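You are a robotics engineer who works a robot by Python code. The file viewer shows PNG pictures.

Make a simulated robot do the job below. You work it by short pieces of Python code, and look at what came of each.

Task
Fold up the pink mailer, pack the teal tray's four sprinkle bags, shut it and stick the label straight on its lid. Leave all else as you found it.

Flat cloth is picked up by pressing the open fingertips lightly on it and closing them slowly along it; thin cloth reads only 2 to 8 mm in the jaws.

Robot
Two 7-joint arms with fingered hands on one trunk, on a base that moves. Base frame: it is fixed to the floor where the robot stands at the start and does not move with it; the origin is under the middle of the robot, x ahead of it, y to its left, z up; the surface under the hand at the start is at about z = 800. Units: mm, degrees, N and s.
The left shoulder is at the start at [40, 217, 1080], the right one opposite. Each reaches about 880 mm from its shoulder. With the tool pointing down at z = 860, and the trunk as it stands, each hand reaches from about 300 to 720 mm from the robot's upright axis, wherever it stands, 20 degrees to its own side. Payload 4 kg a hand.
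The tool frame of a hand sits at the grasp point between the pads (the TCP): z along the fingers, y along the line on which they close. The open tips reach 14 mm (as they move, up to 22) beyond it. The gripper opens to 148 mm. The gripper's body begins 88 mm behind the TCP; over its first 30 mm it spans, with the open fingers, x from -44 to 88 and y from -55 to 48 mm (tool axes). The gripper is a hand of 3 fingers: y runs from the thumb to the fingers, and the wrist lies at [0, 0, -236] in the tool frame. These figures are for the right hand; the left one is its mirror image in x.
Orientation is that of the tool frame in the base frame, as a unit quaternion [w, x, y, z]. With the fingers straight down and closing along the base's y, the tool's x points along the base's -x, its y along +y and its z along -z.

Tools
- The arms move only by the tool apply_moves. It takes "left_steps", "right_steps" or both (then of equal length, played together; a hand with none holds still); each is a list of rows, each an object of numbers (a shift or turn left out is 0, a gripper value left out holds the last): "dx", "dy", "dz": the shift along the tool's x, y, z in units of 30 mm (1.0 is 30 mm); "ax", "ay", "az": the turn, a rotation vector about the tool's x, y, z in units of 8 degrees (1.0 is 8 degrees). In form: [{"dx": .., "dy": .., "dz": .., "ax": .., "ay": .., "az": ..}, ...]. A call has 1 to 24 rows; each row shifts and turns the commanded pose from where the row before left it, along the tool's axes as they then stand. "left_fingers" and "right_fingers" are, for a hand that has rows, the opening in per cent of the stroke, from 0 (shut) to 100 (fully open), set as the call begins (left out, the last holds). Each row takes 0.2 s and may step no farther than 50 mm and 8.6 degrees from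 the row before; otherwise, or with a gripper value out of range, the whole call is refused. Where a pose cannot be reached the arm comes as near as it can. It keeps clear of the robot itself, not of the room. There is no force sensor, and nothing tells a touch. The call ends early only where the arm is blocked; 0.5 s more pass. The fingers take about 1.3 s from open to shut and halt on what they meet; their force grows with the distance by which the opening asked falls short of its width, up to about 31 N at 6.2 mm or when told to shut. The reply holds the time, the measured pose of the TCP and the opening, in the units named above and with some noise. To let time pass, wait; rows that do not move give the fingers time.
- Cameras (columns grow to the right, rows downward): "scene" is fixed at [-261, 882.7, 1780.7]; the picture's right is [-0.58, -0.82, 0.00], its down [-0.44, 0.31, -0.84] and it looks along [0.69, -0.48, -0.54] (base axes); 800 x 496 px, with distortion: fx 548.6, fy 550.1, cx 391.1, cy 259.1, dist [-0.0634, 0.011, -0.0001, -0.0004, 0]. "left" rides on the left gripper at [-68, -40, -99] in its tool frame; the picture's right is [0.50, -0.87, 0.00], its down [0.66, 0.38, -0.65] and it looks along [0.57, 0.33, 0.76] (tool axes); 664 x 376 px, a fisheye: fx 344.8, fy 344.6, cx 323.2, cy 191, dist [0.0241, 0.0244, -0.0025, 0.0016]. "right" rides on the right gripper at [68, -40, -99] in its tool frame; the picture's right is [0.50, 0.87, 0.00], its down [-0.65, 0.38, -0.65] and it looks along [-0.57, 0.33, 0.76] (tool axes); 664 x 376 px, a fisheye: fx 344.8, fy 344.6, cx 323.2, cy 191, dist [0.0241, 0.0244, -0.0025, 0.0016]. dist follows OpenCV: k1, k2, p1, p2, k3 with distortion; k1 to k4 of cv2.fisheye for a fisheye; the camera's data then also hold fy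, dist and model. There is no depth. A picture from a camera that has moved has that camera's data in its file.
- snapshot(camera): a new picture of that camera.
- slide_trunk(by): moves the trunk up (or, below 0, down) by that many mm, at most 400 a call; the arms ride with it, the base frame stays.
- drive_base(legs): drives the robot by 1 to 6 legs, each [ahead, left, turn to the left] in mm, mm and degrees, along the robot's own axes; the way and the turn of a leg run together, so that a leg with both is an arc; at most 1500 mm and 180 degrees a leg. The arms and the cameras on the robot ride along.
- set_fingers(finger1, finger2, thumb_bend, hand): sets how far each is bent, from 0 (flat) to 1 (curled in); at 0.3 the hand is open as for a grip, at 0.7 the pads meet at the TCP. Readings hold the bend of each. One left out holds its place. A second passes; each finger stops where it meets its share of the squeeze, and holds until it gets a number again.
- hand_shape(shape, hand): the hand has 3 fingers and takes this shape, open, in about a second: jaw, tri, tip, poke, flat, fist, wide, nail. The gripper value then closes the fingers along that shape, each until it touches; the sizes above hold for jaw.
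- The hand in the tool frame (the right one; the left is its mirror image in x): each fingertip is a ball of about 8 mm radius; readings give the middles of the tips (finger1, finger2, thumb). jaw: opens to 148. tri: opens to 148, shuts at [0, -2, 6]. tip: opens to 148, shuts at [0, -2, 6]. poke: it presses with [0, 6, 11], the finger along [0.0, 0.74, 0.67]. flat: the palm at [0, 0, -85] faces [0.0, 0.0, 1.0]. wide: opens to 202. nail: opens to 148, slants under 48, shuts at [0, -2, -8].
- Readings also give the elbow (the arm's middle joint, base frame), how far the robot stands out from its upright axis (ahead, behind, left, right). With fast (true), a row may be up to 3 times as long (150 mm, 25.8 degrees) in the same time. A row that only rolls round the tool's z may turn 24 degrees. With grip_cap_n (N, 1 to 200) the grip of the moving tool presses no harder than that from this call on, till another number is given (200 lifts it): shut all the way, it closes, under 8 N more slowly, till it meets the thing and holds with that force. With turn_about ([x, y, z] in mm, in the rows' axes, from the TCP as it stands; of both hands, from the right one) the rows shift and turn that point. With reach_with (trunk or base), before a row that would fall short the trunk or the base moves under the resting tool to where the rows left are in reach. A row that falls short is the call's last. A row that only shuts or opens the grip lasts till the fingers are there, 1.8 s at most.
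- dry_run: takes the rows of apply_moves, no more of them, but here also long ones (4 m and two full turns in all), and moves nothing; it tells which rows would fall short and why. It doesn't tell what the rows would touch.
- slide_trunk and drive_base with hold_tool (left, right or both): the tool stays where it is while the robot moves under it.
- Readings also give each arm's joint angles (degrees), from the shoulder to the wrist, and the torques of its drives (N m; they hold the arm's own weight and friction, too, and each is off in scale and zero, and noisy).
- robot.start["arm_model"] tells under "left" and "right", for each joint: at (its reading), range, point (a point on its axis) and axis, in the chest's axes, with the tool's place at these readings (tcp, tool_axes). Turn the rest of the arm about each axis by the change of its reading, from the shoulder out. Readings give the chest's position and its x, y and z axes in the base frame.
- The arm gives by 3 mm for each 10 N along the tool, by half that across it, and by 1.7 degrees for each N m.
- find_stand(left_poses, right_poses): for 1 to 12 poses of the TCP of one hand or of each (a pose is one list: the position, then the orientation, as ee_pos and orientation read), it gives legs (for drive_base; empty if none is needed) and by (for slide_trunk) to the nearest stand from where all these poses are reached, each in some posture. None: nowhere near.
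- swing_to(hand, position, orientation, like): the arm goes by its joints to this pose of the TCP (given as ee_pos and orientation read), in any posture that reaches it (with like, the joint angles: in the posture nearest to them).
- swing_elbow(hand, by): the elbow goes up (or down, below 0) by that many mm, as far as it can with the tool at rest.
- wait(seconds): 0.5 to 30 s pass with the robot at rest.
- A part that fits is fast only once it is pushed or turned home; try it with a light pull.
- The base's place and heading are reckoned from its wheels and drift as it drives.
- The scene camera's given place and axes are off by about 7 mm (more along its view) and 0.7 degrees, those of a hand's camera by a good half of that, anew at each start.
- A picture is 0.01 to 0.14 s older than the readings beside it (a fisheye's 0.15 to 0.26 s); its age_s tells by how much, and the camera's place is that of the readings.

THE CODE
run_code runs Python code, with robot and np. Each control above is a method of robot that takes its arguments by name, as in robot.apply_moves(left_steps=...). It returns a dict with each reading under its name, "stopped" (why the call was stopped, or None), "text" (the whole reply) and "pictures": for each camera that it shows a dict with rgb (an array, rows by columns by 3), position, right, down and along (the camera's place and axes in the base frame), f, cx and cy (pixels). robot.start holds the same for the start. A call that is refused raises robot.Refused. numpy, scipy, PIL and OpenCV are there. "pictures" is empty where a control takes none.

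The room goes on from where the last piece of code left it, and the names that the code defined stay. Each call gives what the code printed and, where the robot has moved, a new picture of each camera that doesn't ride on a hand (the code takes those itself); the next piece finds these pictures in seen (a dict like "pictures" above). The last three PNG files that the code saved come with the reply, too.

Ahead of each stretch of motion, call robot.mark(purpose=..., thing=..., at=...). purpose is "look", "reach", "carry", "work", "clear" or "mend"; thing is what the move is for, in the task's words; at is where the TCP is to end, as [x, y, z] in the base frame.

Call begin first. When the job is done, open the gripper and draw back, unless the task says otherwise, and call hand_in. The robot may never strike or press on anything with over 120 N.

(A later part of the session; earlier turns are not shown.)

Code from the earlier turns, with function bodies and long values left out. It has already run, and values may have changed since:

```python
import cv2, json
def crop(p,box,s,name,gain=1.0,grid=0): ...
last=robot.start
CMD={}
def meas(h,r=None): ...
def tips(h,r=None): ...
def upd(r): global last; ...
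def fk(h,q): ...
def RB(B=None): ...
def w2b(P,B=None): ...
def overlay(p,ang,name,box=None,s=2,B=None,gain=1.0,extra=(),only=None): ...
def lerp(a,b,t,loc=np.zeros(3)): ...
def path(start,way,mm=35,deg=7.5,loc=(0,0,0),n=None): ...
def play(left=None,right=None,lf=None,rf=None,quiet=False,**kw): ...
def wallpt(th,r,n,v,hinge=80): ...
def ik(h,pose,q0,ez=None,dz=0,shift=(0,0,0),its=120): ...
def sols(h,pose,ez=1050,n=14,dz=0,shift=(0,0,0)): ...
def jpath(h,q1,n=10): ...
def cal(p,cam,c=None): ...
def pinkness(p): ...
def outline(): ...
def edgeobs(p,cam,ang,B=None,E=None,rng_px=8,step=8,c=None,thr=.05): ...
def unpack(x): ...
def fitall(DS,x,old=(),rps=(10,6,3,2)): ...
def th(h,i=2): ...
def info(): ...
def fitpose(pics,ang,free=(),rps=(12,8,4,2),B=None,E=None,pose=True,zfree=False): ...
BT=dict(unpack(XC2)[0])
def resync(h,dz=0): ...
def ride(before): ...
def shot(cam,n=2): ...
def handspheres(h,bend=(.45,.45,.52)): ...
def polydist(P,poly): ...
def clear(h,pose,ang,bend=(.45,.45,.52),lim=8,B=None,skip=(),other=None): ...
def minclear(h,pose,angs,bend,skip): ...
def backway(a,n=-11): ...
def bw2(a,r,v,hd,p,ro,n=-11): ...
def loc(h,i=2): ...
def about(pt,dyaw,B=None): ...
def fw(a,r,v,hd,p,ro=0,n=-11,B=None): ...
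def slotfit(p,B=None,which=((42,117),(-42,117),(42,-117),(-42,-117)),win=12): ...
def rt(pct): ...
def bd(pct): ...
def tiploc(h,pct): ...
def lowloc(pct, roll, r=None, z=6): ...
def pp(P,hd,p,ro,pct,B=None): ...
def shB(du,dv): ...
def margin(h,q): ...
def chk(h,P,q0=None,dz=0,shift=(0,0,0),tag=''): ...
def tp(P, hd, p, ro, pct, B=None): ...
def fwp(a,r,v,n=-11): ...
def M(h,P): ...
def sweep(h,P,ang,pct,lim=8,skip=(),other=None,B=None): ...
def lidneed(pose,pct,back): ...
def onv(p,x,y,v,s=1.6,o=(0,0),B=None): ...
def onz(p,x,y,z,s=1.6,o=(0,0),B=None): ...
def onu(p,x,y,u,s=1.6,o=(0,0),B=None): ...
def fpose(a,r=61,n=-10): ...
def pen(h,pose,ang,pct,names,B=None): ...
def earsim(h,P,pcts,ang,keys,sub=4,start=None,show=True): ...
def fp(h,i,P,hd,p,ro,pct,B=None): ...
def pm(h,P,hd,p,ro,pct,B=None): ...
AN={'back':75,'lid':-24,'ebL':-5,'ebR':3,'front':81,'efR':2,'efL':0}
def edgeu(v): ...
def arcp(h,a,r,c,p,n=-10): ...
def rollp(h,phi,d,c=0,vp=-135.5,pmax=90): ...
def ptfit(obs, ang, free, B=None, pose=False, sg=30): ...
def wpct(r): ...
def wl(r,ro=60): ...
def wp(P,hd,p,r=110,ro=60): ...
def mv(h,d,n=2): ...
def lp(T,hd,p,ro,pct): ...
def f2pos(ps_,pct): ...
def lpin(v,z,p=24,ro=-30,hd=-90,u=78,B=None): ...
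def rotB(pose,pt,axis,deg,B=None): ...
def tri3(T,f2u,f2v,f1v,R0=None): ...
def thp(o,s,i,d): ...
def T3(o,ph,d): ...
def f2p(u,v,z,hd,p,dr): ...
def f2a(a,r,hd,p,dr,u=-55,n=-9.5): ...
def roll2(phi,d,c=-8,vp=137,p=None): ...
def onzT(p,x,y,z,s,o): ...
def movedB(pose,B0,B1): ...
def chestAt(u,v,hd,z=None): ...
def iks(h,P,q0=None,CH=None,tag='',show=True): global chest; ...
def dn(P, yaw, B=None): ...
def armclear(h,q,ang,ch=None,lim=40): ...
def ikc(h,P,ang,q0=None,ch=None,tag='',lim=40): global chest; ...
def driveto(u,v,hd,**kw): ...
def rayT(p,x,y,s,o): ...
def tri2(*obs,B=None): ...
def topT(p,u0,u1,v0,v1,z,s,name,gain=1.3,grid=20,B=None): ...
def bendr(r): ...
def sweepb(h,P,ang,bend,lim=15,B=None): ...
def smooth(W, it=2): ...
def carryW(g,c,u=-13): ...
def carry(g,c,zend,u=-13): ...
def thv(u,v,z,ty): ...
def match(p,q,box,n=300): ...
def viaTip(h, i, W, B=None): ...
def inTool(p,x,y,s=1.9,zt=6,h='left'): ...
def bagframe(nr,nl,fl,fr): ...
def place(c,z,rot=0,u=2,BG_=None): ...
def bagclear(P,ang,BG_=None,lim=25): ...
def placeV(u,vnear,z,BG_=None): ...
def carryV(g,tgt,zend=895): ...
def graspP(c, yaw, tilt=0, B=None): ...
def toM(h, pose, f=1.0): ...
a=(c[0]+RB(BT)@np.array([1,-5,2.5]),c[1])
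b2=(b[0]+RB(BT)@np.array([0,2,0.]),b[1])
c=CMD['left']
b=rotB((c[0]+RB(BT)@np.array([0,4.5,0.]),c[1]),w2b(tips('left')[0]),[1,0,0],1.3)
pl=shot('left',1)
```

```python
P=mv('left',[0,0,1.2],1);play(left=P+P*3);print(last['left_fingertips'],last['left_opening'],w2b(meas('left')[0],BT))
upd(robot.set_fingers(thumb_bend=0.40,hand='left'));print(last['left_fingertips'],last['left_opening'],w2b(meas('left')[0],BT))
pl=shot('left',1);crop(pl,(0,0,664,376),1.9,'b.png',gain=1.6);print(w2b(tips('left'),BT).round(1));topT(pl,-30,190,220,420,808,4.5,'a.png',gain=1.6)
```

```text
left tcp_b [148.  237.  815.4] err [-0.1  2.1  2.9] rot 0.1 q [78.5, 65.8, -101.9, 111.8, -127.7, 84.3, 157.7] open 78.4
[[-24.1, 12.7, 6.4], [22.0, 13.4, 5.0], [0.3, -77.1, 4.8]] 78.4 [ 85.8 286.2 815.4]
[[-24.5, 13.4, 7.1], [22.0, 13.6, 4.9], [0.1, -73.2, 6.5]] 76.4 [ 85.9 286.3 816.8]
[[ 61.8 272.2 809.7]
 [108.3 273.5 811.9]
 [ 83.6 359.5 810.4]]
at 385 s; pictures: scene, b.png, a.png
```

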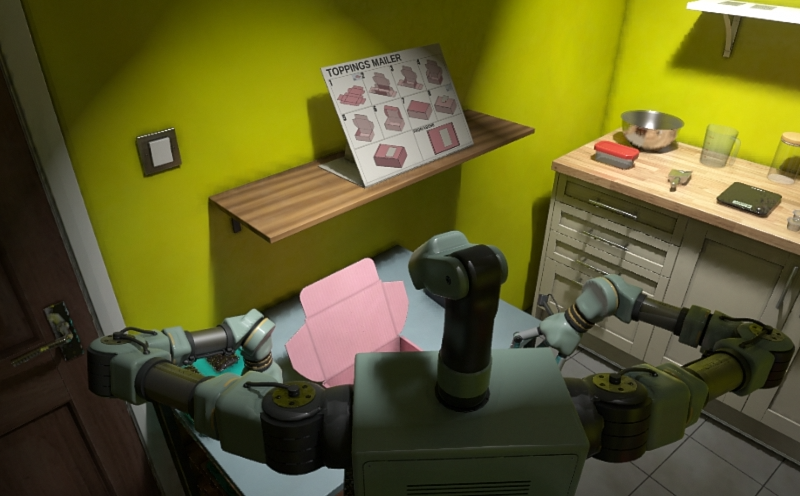

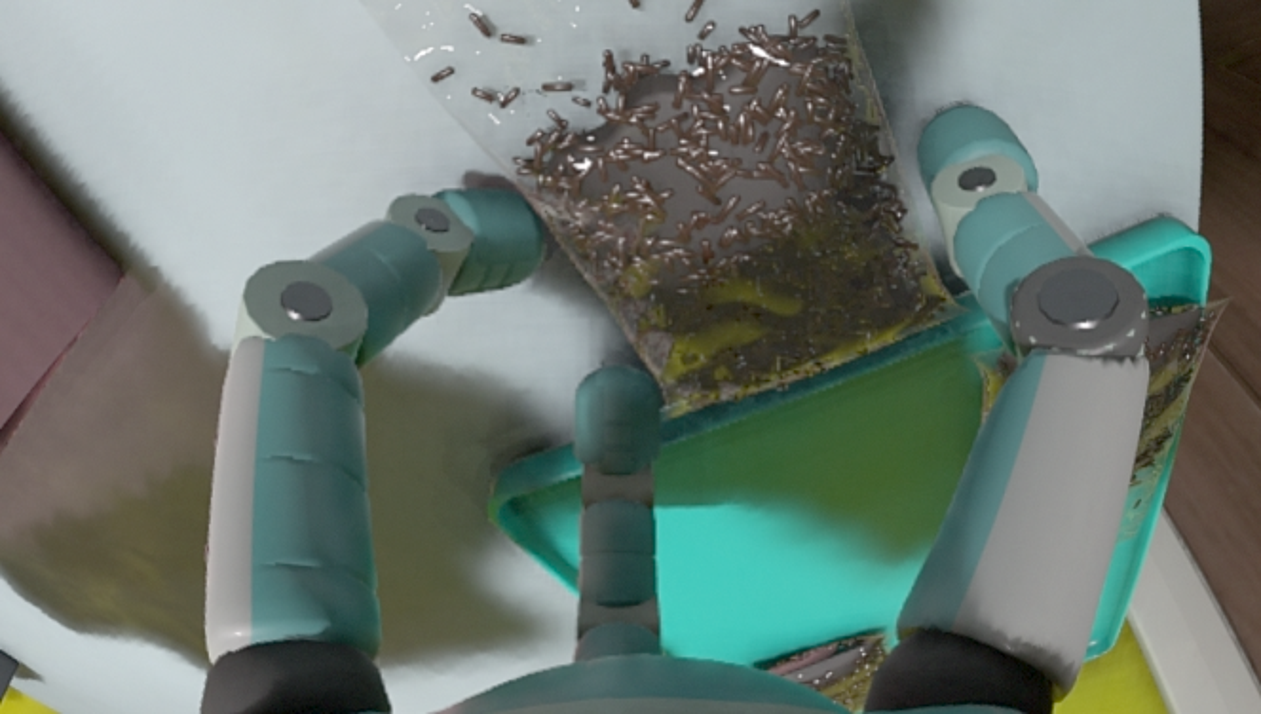

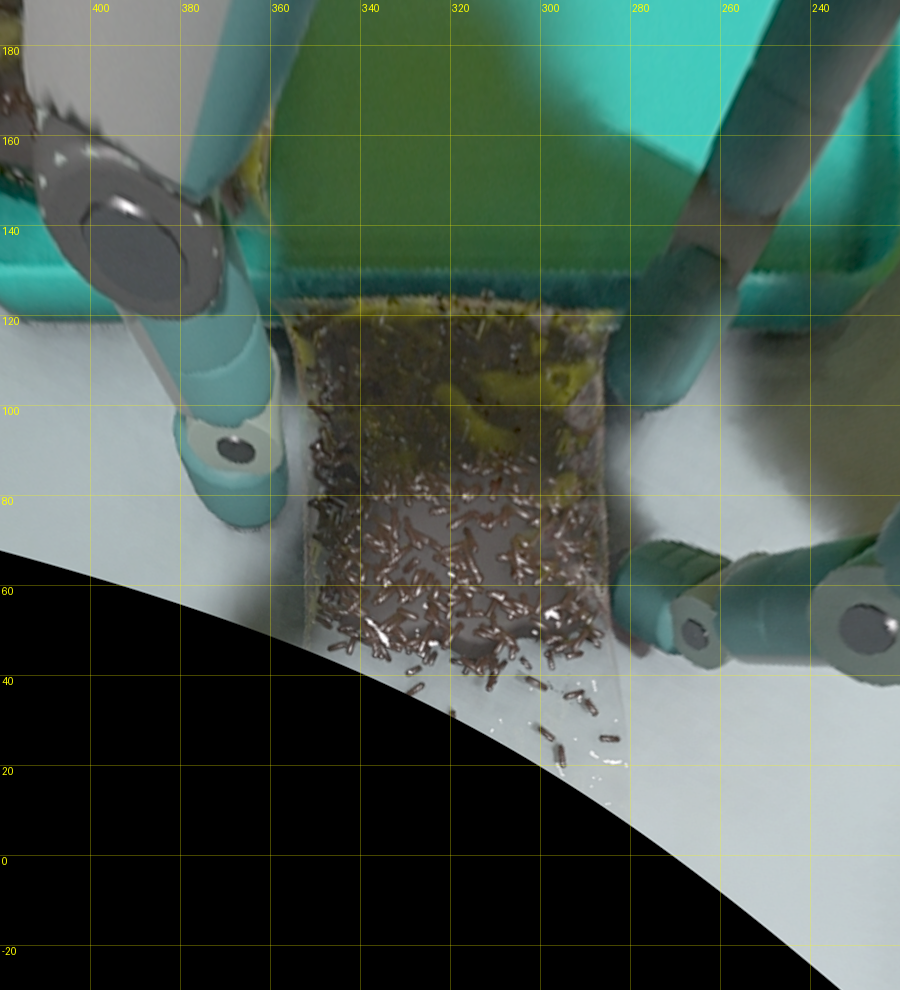

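```python
upd(robot.set_fingers(thumb_bend=0.30,hand='left'));print(last['left_fingertips'],w2b(meas('left')[0],BT))
c=CMD['left'];b=rotB((c[0]+RB(BT)@np.array([0,-0.5,0.8]),c[1]),w2b(tips('left')[2]),[1,0,0],1.4)
play(left=[b,b]);print(w2b(tips('left'),BT).round(1))
upd(robot.set_fingers(thumb_bend=0.42,hand='left'));print(last['left_fingertips'],last['left_opening'],w2b(meas('left')[0],BT))
upd(robot.wait(seconds=0.7));print(last['left_fingertips'],last['left_opening'],w2b(meas('left')[0],BT))
pl=shot('left',1);crop(pl,(0,0,664,376),1.9,'b.png',gain=1.6);print(w2b(tips('left'),BT).round(1));topT(pl,-30,190,220,420,808,4.5,'a.png',gain=1.6)
```

```text
[[-25.1, 13.2, 6.7], [22.3, 13.6, 4.6], [0.6, -75.3, 7.4]] [ 85.9 284.7 816.9]
left tcp_b [148.  235.  816.6] err [-0.1  0.8  5.2] rot 0.2 q [79.1, 64.9, -102.3, 111.3, -127.9, 86.0, 157.5] open 77.7
[[ 61.  270.6 809.7]
 [108.4 271.5 811.7]
 [ 84.2 359.8 810.9]]
[[-23.8, 13.1, 7.2], [22.1, 12.2, 3.7], [0.6, -76.9, 5.1]] 78.0 [ 84.8 283.2 816.3]
[[-23.8, 13.1, 7.2], [22.1, 12.2, 3.7], [0.6, -76.9, 5.1]] 78.0 [ 84.8 283.2 816.3]
[[ 61.3 269.5 808.9]
 [107.2 271.7 812.3]
 [ 83.2 360.1 812.8]]
at 388 s; pictures: scene, b.png, a.png
```

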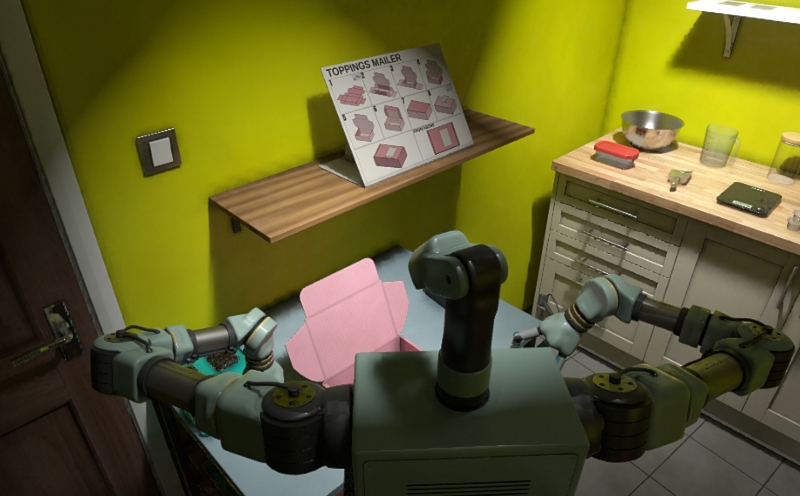

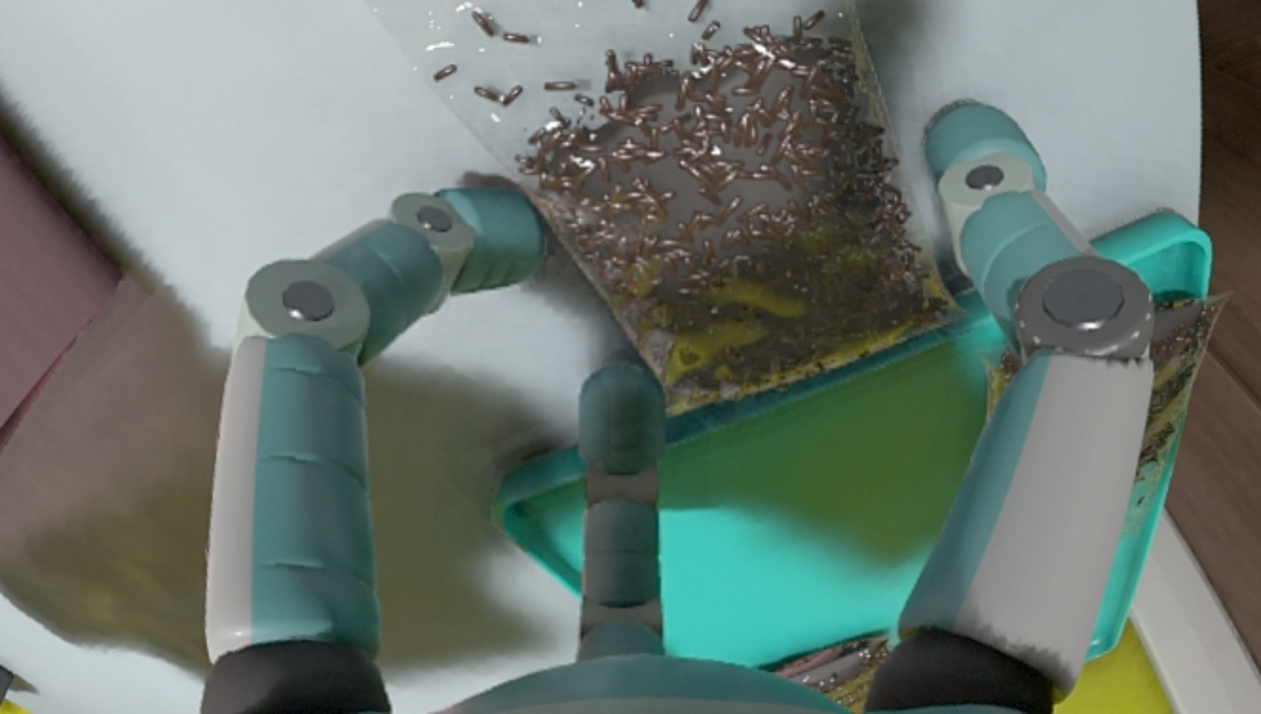

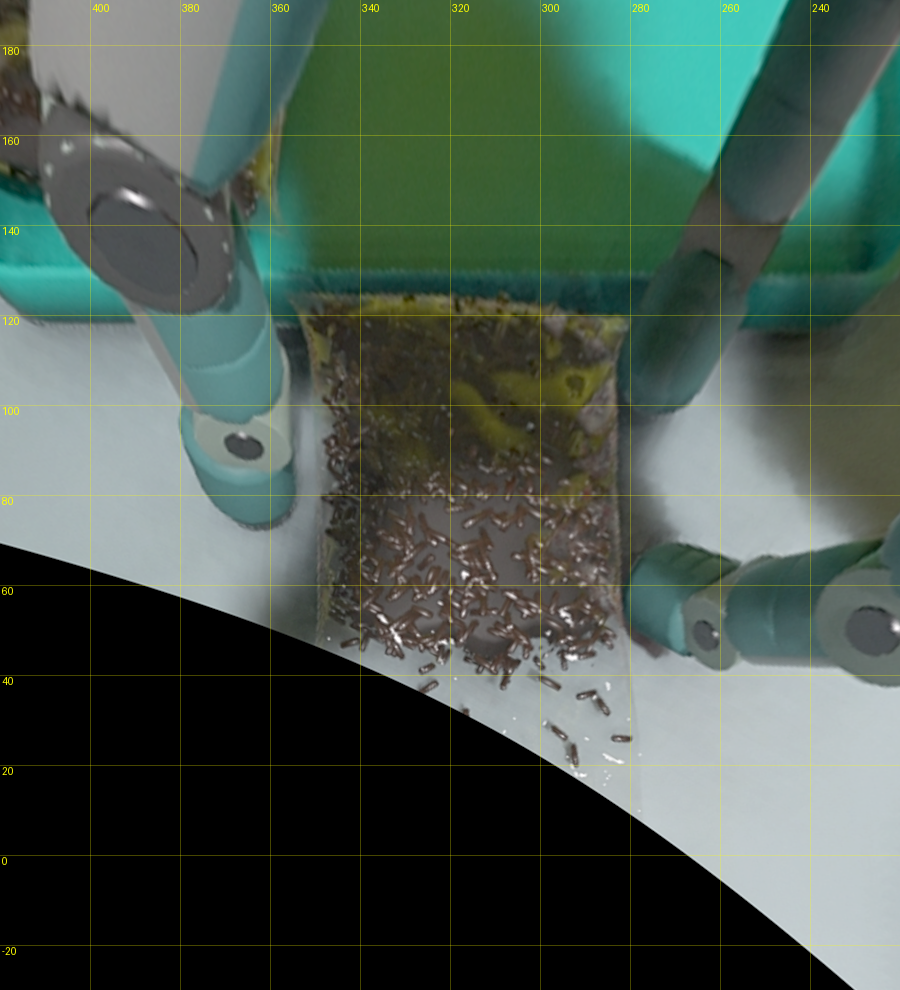

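```python
import time,inspect
import glob,os,re
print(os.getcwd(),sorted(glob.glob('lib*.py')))
src=''.join(open(f).read()+'\n' for f in sorted(glob.glob('lib*.py')))
for n in ['play','path','smooth','rows','report','chk','dn','bendr','tiploc','bd','pp','fp','pm','poseB','hpr','driveto','ride','resync']:
    m=re.findall(r'(?ms)^def '+n+r'\(.*?(?=^\S)',src+'\nX')
    print(m[-1] if m else n+' none')
pl=shot('left',3);crop(pl,(0,0,664,376),1.9,'l.png',1.3)
ps=shot('scene',3);crop(ps,(0,0,800,496),1.5,'s.png',1.0)
print(last['text'])
```

```text
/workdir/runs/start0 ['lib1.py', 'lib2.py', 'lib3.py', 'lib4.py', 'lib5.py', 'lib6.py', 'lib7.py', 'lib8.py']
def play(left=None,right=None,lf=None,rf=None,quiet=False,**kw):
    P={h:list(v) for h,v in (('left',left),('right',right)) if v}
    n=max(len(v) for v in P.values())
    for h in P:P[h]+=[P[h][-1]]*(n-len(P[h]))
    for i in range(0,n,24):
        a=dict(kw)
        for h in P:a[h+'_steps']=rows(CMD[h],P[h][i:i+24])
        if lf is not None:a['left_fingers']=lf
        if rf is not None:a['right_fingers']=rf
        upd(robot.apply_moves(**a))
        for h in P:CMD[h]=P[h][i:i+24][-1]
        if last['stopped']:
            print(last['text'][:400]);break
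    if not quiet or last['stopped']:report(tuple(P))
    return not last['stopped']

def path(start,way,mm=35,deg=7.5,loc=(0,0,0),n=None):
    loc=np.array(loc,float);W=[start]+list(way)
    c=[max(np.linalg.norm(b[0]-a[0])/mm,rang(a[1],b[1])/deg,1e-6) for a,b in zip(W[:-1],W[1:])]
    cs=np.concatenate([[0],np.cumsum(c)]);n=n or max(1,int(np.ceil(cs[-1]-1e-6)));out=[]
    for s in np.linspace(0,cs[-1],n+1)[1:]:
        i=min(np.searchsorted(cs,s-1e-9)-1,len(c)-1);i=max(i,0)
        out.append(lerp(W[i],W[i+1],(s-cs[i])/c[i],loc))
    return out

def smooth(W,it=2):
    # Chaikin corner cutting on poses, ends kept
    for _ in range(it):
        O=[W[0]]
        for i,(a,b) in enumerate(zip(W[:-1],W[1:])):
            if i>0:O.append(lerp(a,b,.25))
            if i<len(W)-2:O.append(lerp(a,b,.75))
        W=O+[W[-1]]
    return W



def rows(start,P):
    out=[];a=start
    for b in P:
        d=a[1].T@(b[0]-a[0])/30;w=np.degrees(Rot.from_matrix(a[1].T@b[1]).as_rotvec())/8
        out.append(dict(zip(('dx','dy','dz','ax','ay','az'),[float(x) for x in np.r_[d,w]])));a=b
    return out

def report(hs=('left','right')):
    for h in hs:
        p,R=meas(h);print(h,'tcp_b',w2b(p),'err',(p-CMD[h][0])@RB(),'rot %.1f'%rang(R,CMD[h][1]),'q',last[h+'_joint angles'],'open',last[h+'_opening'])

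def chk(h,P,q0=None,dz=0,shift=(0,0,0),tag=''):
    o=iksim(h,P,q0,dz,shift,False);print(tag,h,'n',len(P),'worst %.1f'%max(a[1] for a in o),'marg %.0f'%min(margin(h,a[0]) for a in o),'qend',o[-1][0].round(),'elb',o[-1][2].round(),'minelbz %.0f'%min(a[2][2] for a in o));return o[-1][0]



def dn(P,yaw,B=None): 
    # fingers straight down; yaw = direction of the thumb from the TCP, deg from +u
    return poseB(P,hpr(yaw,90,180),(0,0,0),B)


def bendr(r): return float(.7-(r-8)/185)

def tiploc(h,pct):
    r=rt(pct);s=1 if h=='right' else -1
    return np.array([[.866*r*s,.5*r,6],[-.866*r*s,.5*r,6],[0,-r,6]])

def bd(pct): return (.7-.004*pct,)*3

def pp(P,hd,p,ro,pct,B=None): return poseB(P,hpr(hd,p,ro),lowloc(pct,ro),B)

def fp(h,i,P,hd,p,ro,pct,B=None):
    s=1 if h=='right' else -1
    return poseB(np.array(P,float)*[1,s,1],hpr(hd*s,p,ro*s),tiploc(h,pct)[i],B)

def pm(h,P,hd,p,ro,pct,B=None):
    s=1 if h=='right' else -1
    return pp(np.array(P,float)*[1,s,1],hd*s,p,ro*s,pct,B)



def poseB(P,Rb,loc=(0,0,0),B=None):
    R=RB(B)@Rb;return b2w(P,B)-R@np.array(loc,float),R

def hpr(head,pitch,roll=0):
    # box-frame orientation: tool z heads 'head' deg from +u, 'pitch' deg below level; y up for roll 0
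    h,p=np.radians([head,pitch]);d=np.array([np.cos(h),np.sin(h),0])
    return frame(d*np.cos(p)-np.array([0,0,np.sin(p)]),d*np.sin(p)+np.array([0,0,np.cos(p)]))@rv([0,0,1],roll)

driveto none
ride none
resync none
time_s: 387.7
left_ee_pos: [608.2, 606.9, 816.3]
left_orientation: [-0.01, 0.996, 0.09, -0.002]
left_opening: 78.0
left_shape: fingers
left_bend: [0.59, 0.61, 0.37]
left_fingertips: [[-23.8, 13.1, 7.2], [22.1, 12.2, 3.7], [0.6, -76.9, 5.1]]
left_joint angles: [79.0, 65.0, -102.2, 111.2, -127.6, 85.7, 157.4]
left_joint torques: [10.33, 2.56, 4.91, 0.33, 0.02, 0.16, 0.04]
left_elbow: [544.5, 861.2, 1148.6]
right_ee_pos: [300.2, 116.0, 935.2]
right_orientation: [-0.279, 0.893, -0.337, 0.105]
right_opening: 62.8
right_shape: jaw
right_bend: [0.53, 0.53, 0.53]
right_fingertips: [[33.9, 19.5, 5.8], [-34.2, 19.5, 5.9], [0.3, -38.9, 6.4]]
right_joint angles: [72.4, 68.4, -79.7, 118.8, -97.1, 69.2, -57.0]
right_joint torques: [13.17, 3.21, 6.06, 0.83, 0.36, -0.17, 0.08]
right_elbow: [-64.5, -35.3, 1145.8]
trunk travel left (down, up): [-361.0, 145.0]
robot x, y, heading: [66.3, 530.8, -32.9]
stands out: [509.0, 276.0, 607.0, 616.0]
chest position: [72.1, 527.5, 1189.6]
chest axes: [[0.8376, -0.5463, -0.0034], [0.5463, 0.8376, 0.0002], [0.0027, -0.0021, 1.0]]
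at 388 s; pictures: l.png, s.png
```

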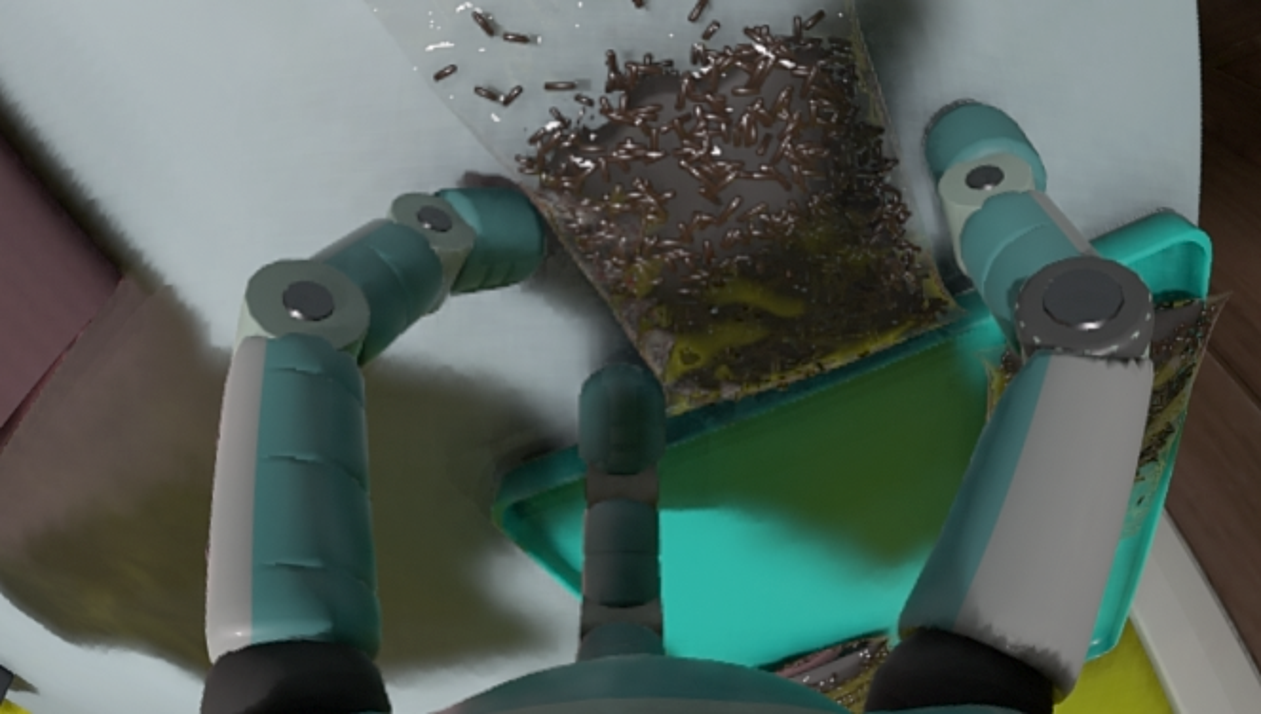

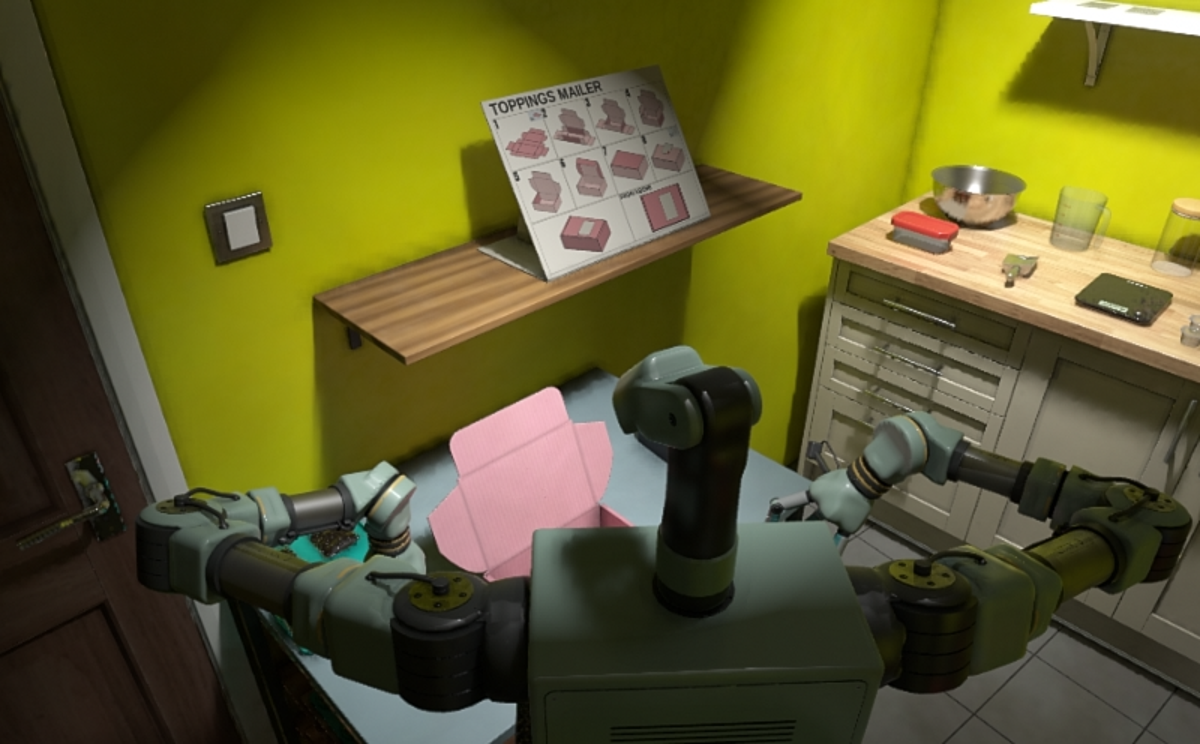

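```python
robot.mark(purpose='carry',thing='sprinkle bag',at=list(CMD['left'][0]+[0,0,24]))
play(left=mv('left',[0,0,24],n=5))
print(last['left_fingertips'],last['left_bend'])
p1=shot('left',2);crop(p1,(0,0,664,376),1.9,'l.png',1.3)
```

```text
left tcp_b [147.2 234.8 837.8] err [-1.   0.5  2.4] rot 0.2 q [81.5, 66.0, -101.5, 112.8, -127.1, 89.0, 156.0] open 77.9
[[-25.1, 13.4, 6.6], [22.4, 11.3, 5.7], [-0.3, -77.0, 3.7]] [0.59, 0.61, 0.39]
at 389 s; pictures: scene, l.png
```

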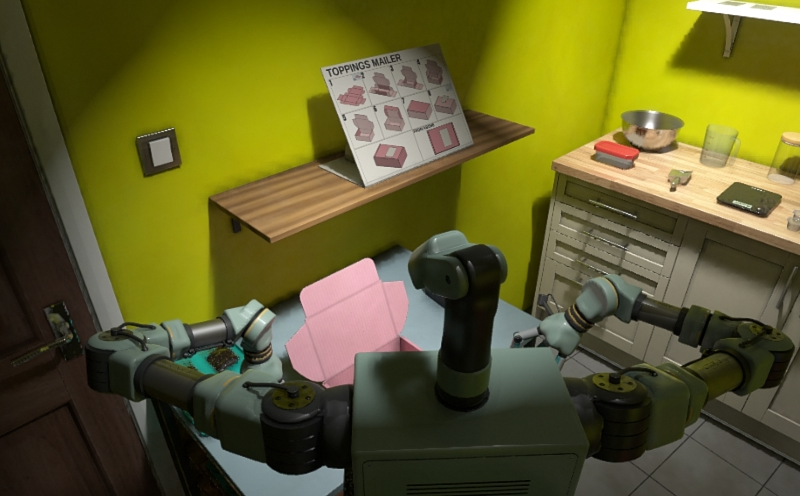

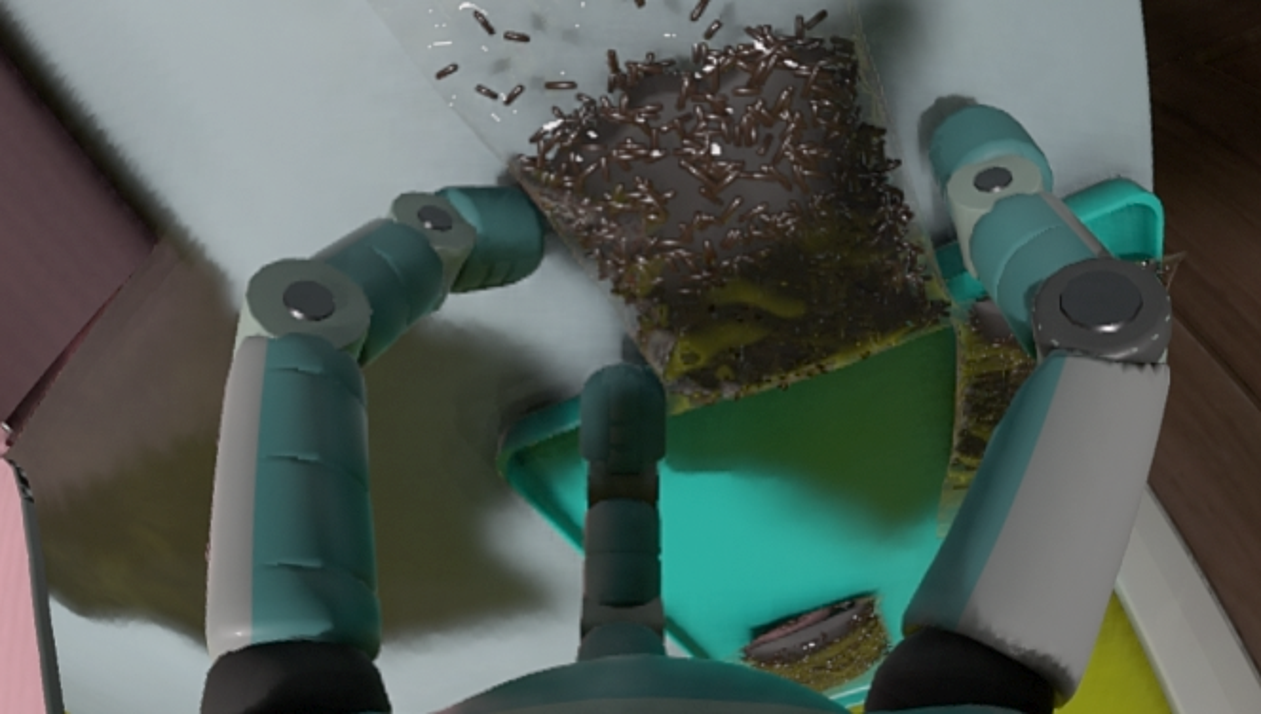

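```python
time.sleep(2.0)
p2=shot('left',3);I=crop(p2,(0,0,664,376),1.9,'l.png',1.3)
a=cv2.cvtColor(p1['rgb'],cv2.COLOR_RGB2GRAY).astype(np.float32);b=cv2.cvtColor(p2['rgb'],cv2.COLOR_RGB2GRAY).astype(np.float32);c=cv2.cvtColor(pl['rgb'],cv2.COLOR_RGB2GRAY).astype(np.float32)
for nm,(x0,y0,x1,y1) in dict(mid=(320,30,440,120),lip=(220,0,300,60),end=(350,130,470,195)).items():
    print(nm,np.round(cv2.phaseCorrelate(a[y0:y1,x0:x1],b[y0:y1,x0:x1])[0],2),np.round(cv2.phaseCorrelate(c[y0:y1,x0:x1],b[y0:y1,x0:x1])[0],2))
for nm,xy in dict(nr=(668,415),nl=(955,322),fl=(857,5),fr=(375,5),mr=(515,165)).items():print(nm,inTool(p2,*xy,zt=8).round(1))
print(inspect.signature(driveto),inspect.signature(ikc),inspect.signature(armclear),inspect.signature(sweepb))
```

```text
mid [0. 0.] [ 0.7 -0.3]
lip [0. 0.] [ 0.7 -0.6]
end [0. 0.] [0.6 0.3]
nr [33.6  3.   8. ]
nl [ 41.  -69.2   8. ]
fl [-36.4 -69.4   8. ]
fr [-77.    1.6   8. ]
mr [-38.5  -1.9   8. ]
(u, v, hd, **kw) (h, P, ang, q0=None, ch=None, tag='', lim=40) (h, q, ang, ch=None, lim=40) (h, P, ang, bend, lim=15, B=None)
at 389 s; pictures: l.png
```

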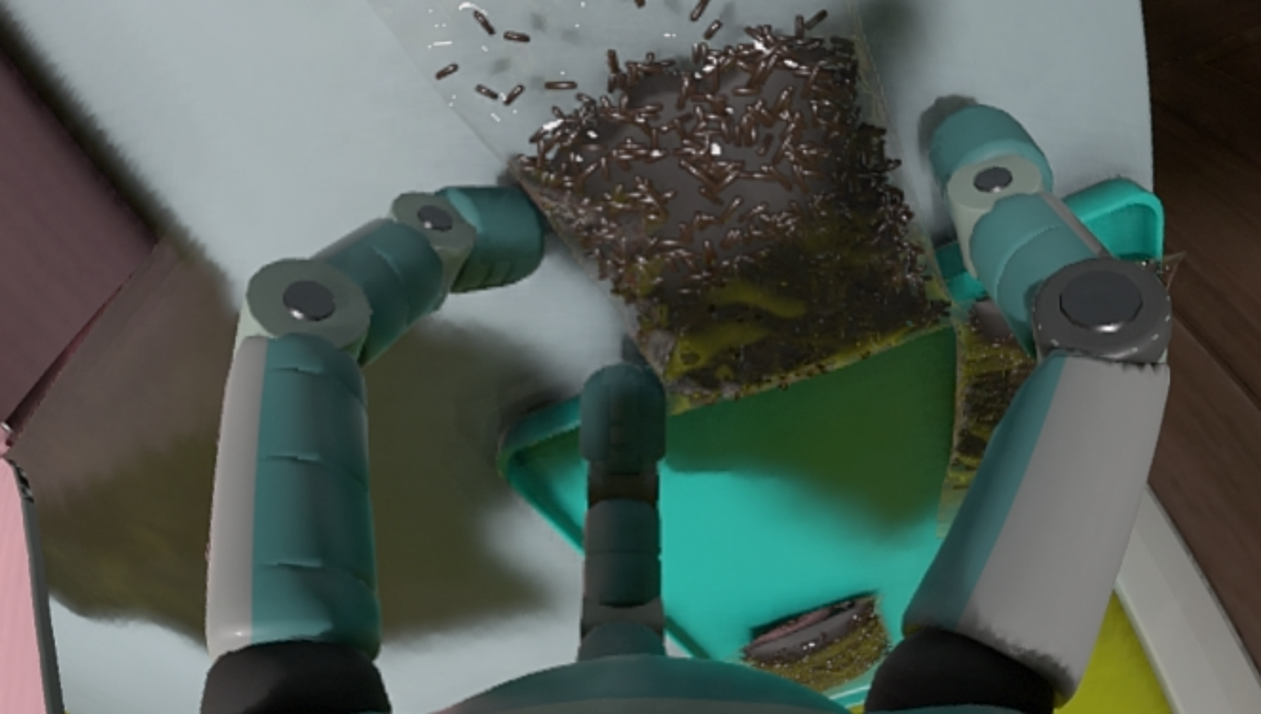

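```python
BG=(np.array([-28,-33.3,8.]),np.array([-1,0,0.]))
def yawof(pose,B=BT): return np.degrees(np.arctan2(*(RB(B).T@-pose[1][:,1])[[1,0]]))
g=CMD['left'];print(w2b(g[0],BT),yawof(g))
# target: bag centre u=-11, filled end v=-100
tg=dn([-11-33.3,-100+37,815.5],0)
t=w2b(tg[0])
W=[g,dn([84,296,872],90,BT),dn([62,345,900],70,BT),dn([-15,345,908],35,BT),dn([-75,235,912],5,BT),dn([t[0],60,912],0),dn([t[0],t[1],908],0),dn([t[0],t[1],860],0)]
P=path(g,smooth(W)[1:],mm=22,deg=5.5);print(len(P))
q=ikc('left',P,AN)
bend=(.595,.595,.39)
print(sweepb('left',P+[tg],AN,bend,lim=25))
print(bagclear(P+[tg],AN))
```

```text
[ 85.9 283.5 835.4] 91.50036764552708
31
 left 31 worst 0.0 marg 2 q4 96..142 [  89.   13. -107.   96. -118.   87.   99.] elb [  82.  173. 1177.] {}
{'f2T~oL': (24, 18), 'f2T~sL': (24, 18), 'f2T~iL': (24, 19), 'thT~oL': (24, 20), 'thT~sL': (23, 20), 'thT~iL': (23, 20), 'f1T~oL': (24, 21), 'f1T~sL': (23, 21), 'f1T~iL': (23, 21), 'f12~front': (5, 31), 'f1T~front': (13, 31), 'f22~front': (5, 31), 'f2T~front': (13, 31), 'f11~front': (-1, 31), 'f21~front': (-1, 31), 'f22~efR': (10, 30), 'f2T~efR': (24, 30), 'f22~oR': (15, 30), 'f21~sR': (5, 30), 'f22~sR': (7, 30), 'f2T~sR': (21, 29), 'f21~iR': (-4, 31), 'f22~iR': (7, 30), 'f2T~iR': (21, 29), 'f21~efR': (-1, 31), 'f21~oR': (4, 31), 'f12~floor': (4, 31), 'f1T~floor': (0, 31), 'f22~floor': (4, 31), 'f2T~floor': (0, 31), 'th2~floor': (5, 31), 'thT~floor': (0, 31), 'f10~front': (3, 31), 'f20~front': (3, 31), 'f20~efR': (4, 31), 'f20~oR': (9, 31), 'f20~sR': (1, 31), 'f20~iR': (1, 31), 'f12~table': (7, 31), 'f1T~table': (2, 31), 'f22~table': (7, 31), 'f2T~table': (2, 31), 'th2~table': (7, 31), 'thT~table': (2, 31)}
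{'sL': (19, 19), 'iL': (20, 22), 'iR': (16, 31)}
at 389 s; pictures: none, as the robot has not moved
```

```python
tg=dn([-37,-53,816],0);t=w2b(tg[0])
W=[g,dn([84,296,872],90,BT),dn([62,350,900],68,BT),dn([-12,352,908],33,BT),dn([-72,238,914],5,BT),dn([t[0],60,914],0),dn([t[0],t[1],912],0),dn([t[0],t[1],870],0)]
P=path(g,smooth(W)[1:],mm=22,deg=5.5);print(len(P))
q=ikc('left',P,AN)
print({k:v for k,v in sweepb('left',P+[tg],AN,bend,lim=16).items() if 'floor' not in k and 'table' not in k})
print(bagclear(P+[tg],AN))
for i in range(0,len(P),3):print(i,w2b(P[i][0],BT).round(),round(yawof(P[i])))
```

```text
30
 left 30 worst 0.0 marg 2 q4 98..142 [  90.   15. -106.   98. -118.   88.   99.] elb [  89.  184. 1184.] {}
{'f12~front': (12, 30), 'f22~front': (12, 30), 'f10~front': (10, 30), 'f11~front': (6, 30), 'f20~front': (10, 30), 'f21~front': (6, 30), 'f20~efR': (14, 30), 'f21~efR': (9, 30), 'f21~oR': (14, 30), 'f20~sR': (11, 30), 'f21~sR': (12, 30), 'f20~iR': (11, 30), 'f21~iR': (6, 30)}
{'sL': (21, 19), 'iL': (22, 19)}
0 [ 85. 291. 856.] 91
3 [ 70. 331. 890.] 76
6 [ 43. 349. 901.] 59
9 [  9. 349. 906.] 43
12 [-26. 321. 909.] 27
15 [-56. 266. 912.] 13
18 [-78. 204. 914.] 4
21 [-92. 140. 914.] 1
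24 [-99.  75. 913.] 0
27 [-100.   11.  907.] 0
at 389 s; pictures: none, as the robot has not moved
```

```python
robot.mark(purpose='carry',thing='sprinkle bag',at=list(tg[0]))
P=path(g,[lerp(g,P[0],.4)],n=1)+P
ok=play(left=P[:15])
p2=shot('left',2);I=crop(p2,(0,0,664,376),1.9,'l.png',1.3)
print(last['left_fingertips'],last['left_elbow'])
```

```text
left tcp_b [ 23.  258.9 914.2] err [-2.4  3.7  3.7] rot 0.1 q [94.7, 70.0, -106.0, 143.2, -128.4, 98.1, 106.9] open 78.0
[[-25.1, 13.4, 6.6], [22.4, 11.3, 5.7], [-0.3, -77.0, 3.7]] [531.4, 885.4, 1197.0]
at 393 s; pictures: scene, l.png
```

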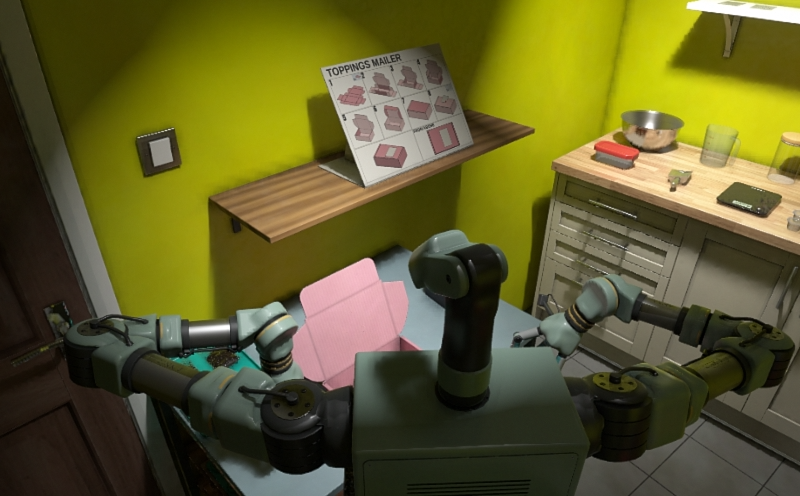

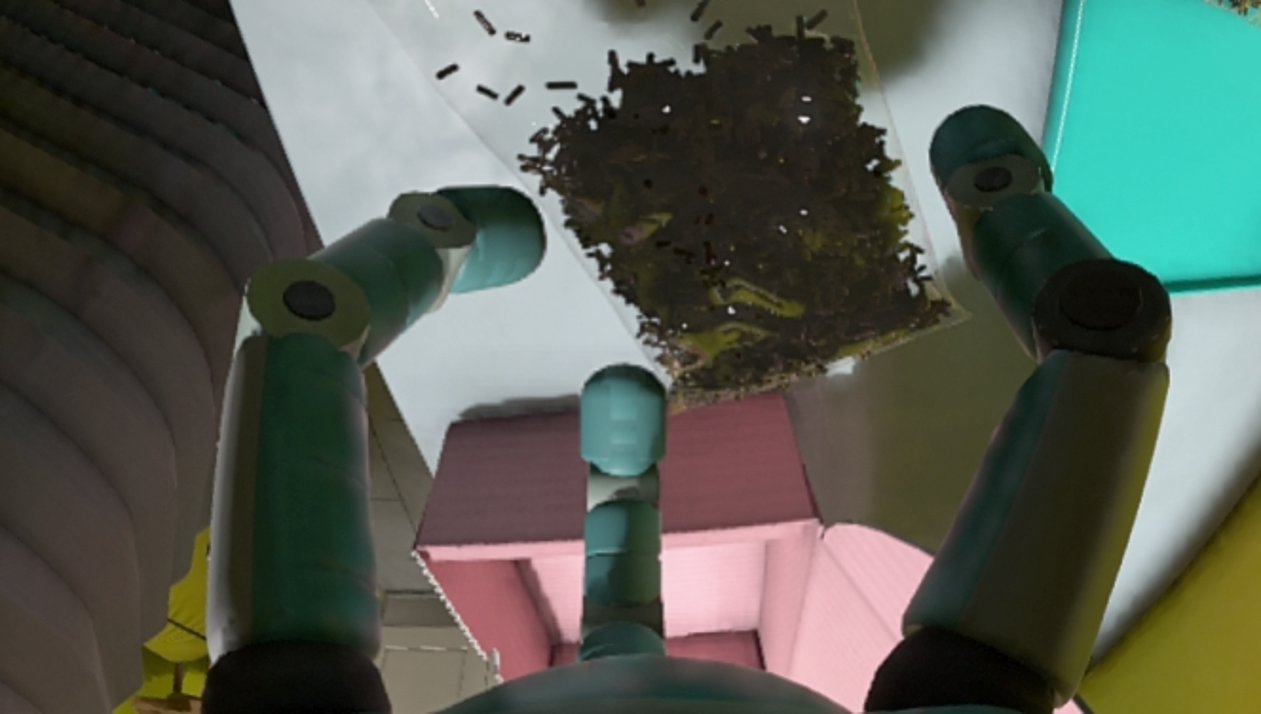

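```python
ok=play(left=P[15:])
p2=shot('left',2);I=crop(p2,(0,0,664,376),1.9,'l.png',1.3)
overlay(p2,AN,'o.png',(0,0,664,376),1.9)
print(last['left_fingertips'],last['left_elbow'])
```

```text
left tcp_b [-36.9 -53.1 873.6] err [ 0.1 -0.1  3.6] rot 0.3 q [87.5, 16.6, -101.3, 99.5, -122.7, 93.6, 97.5] open 77.9
[[-25.1, 13.4, 6.6], [22.4, 11.3, 5.7], [-0.3, -77.0, 3.7]] [559.8, 558.3, 1170.6]
at 397 s; pictures: scene, l.png, o.png
```

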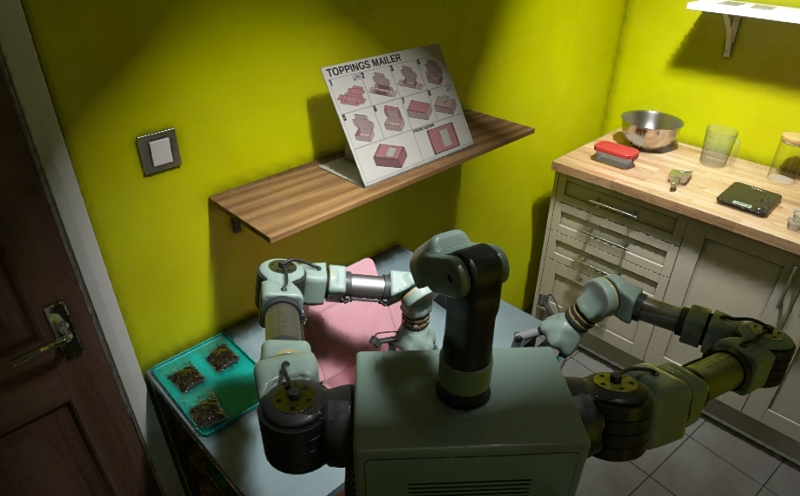

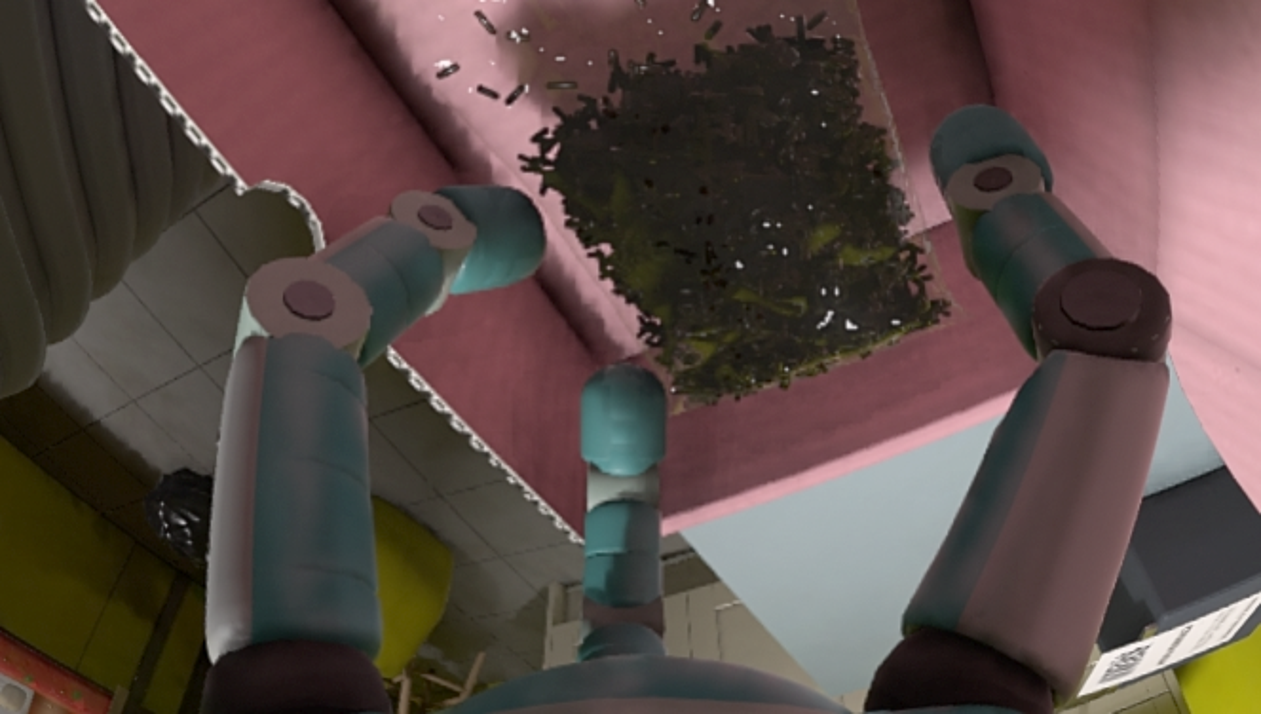

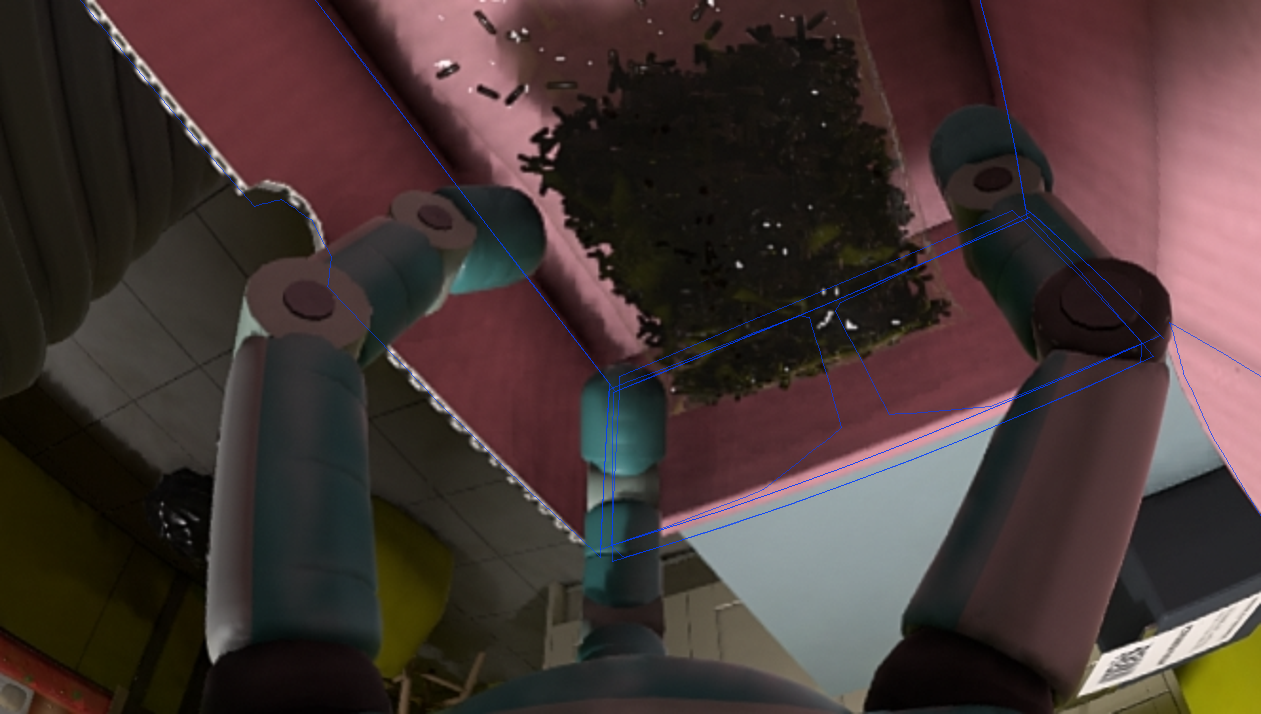

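```python
ok=play(left=path(CMD['left'],[dn([-37,-53,828],0)],mm=15)+[dn([-37,-53,821],0),dn([-37,-53,817],0)])
robot.mark(purpose='clear',thing='sprinkle bag',at=list(CMD['left'][0]+[0,0,95]))
upd(robot.set_fingers(thumb_bend=0.285,hand='left'))
print(last['left_fingertips'])
p2=shot('left',2);I=crop(p2,(0,0,664,376),1.9,'l.png',1.3)
ps=shot('scene',4);crop(ps,(130,320,290,450),7,'s.png',1.3)
topT(ps,90,440,190,460,808,2.5,'t.png')
```

```text
left tcp_b [-36.  -52.1 819.5] err [1.  0.9 2.5] rot 0.3 q [81.9, 15.7, -103.5, 96.0, -126.3, 89.5, 98.0] open 77.9
[[-25.1, 13.4, 6.6], [22.1, 12.7, 5.8], [-0.1, -76.0, 5.3]]
at 399 s; pictures: scene, l.png, s.png, t.png
```

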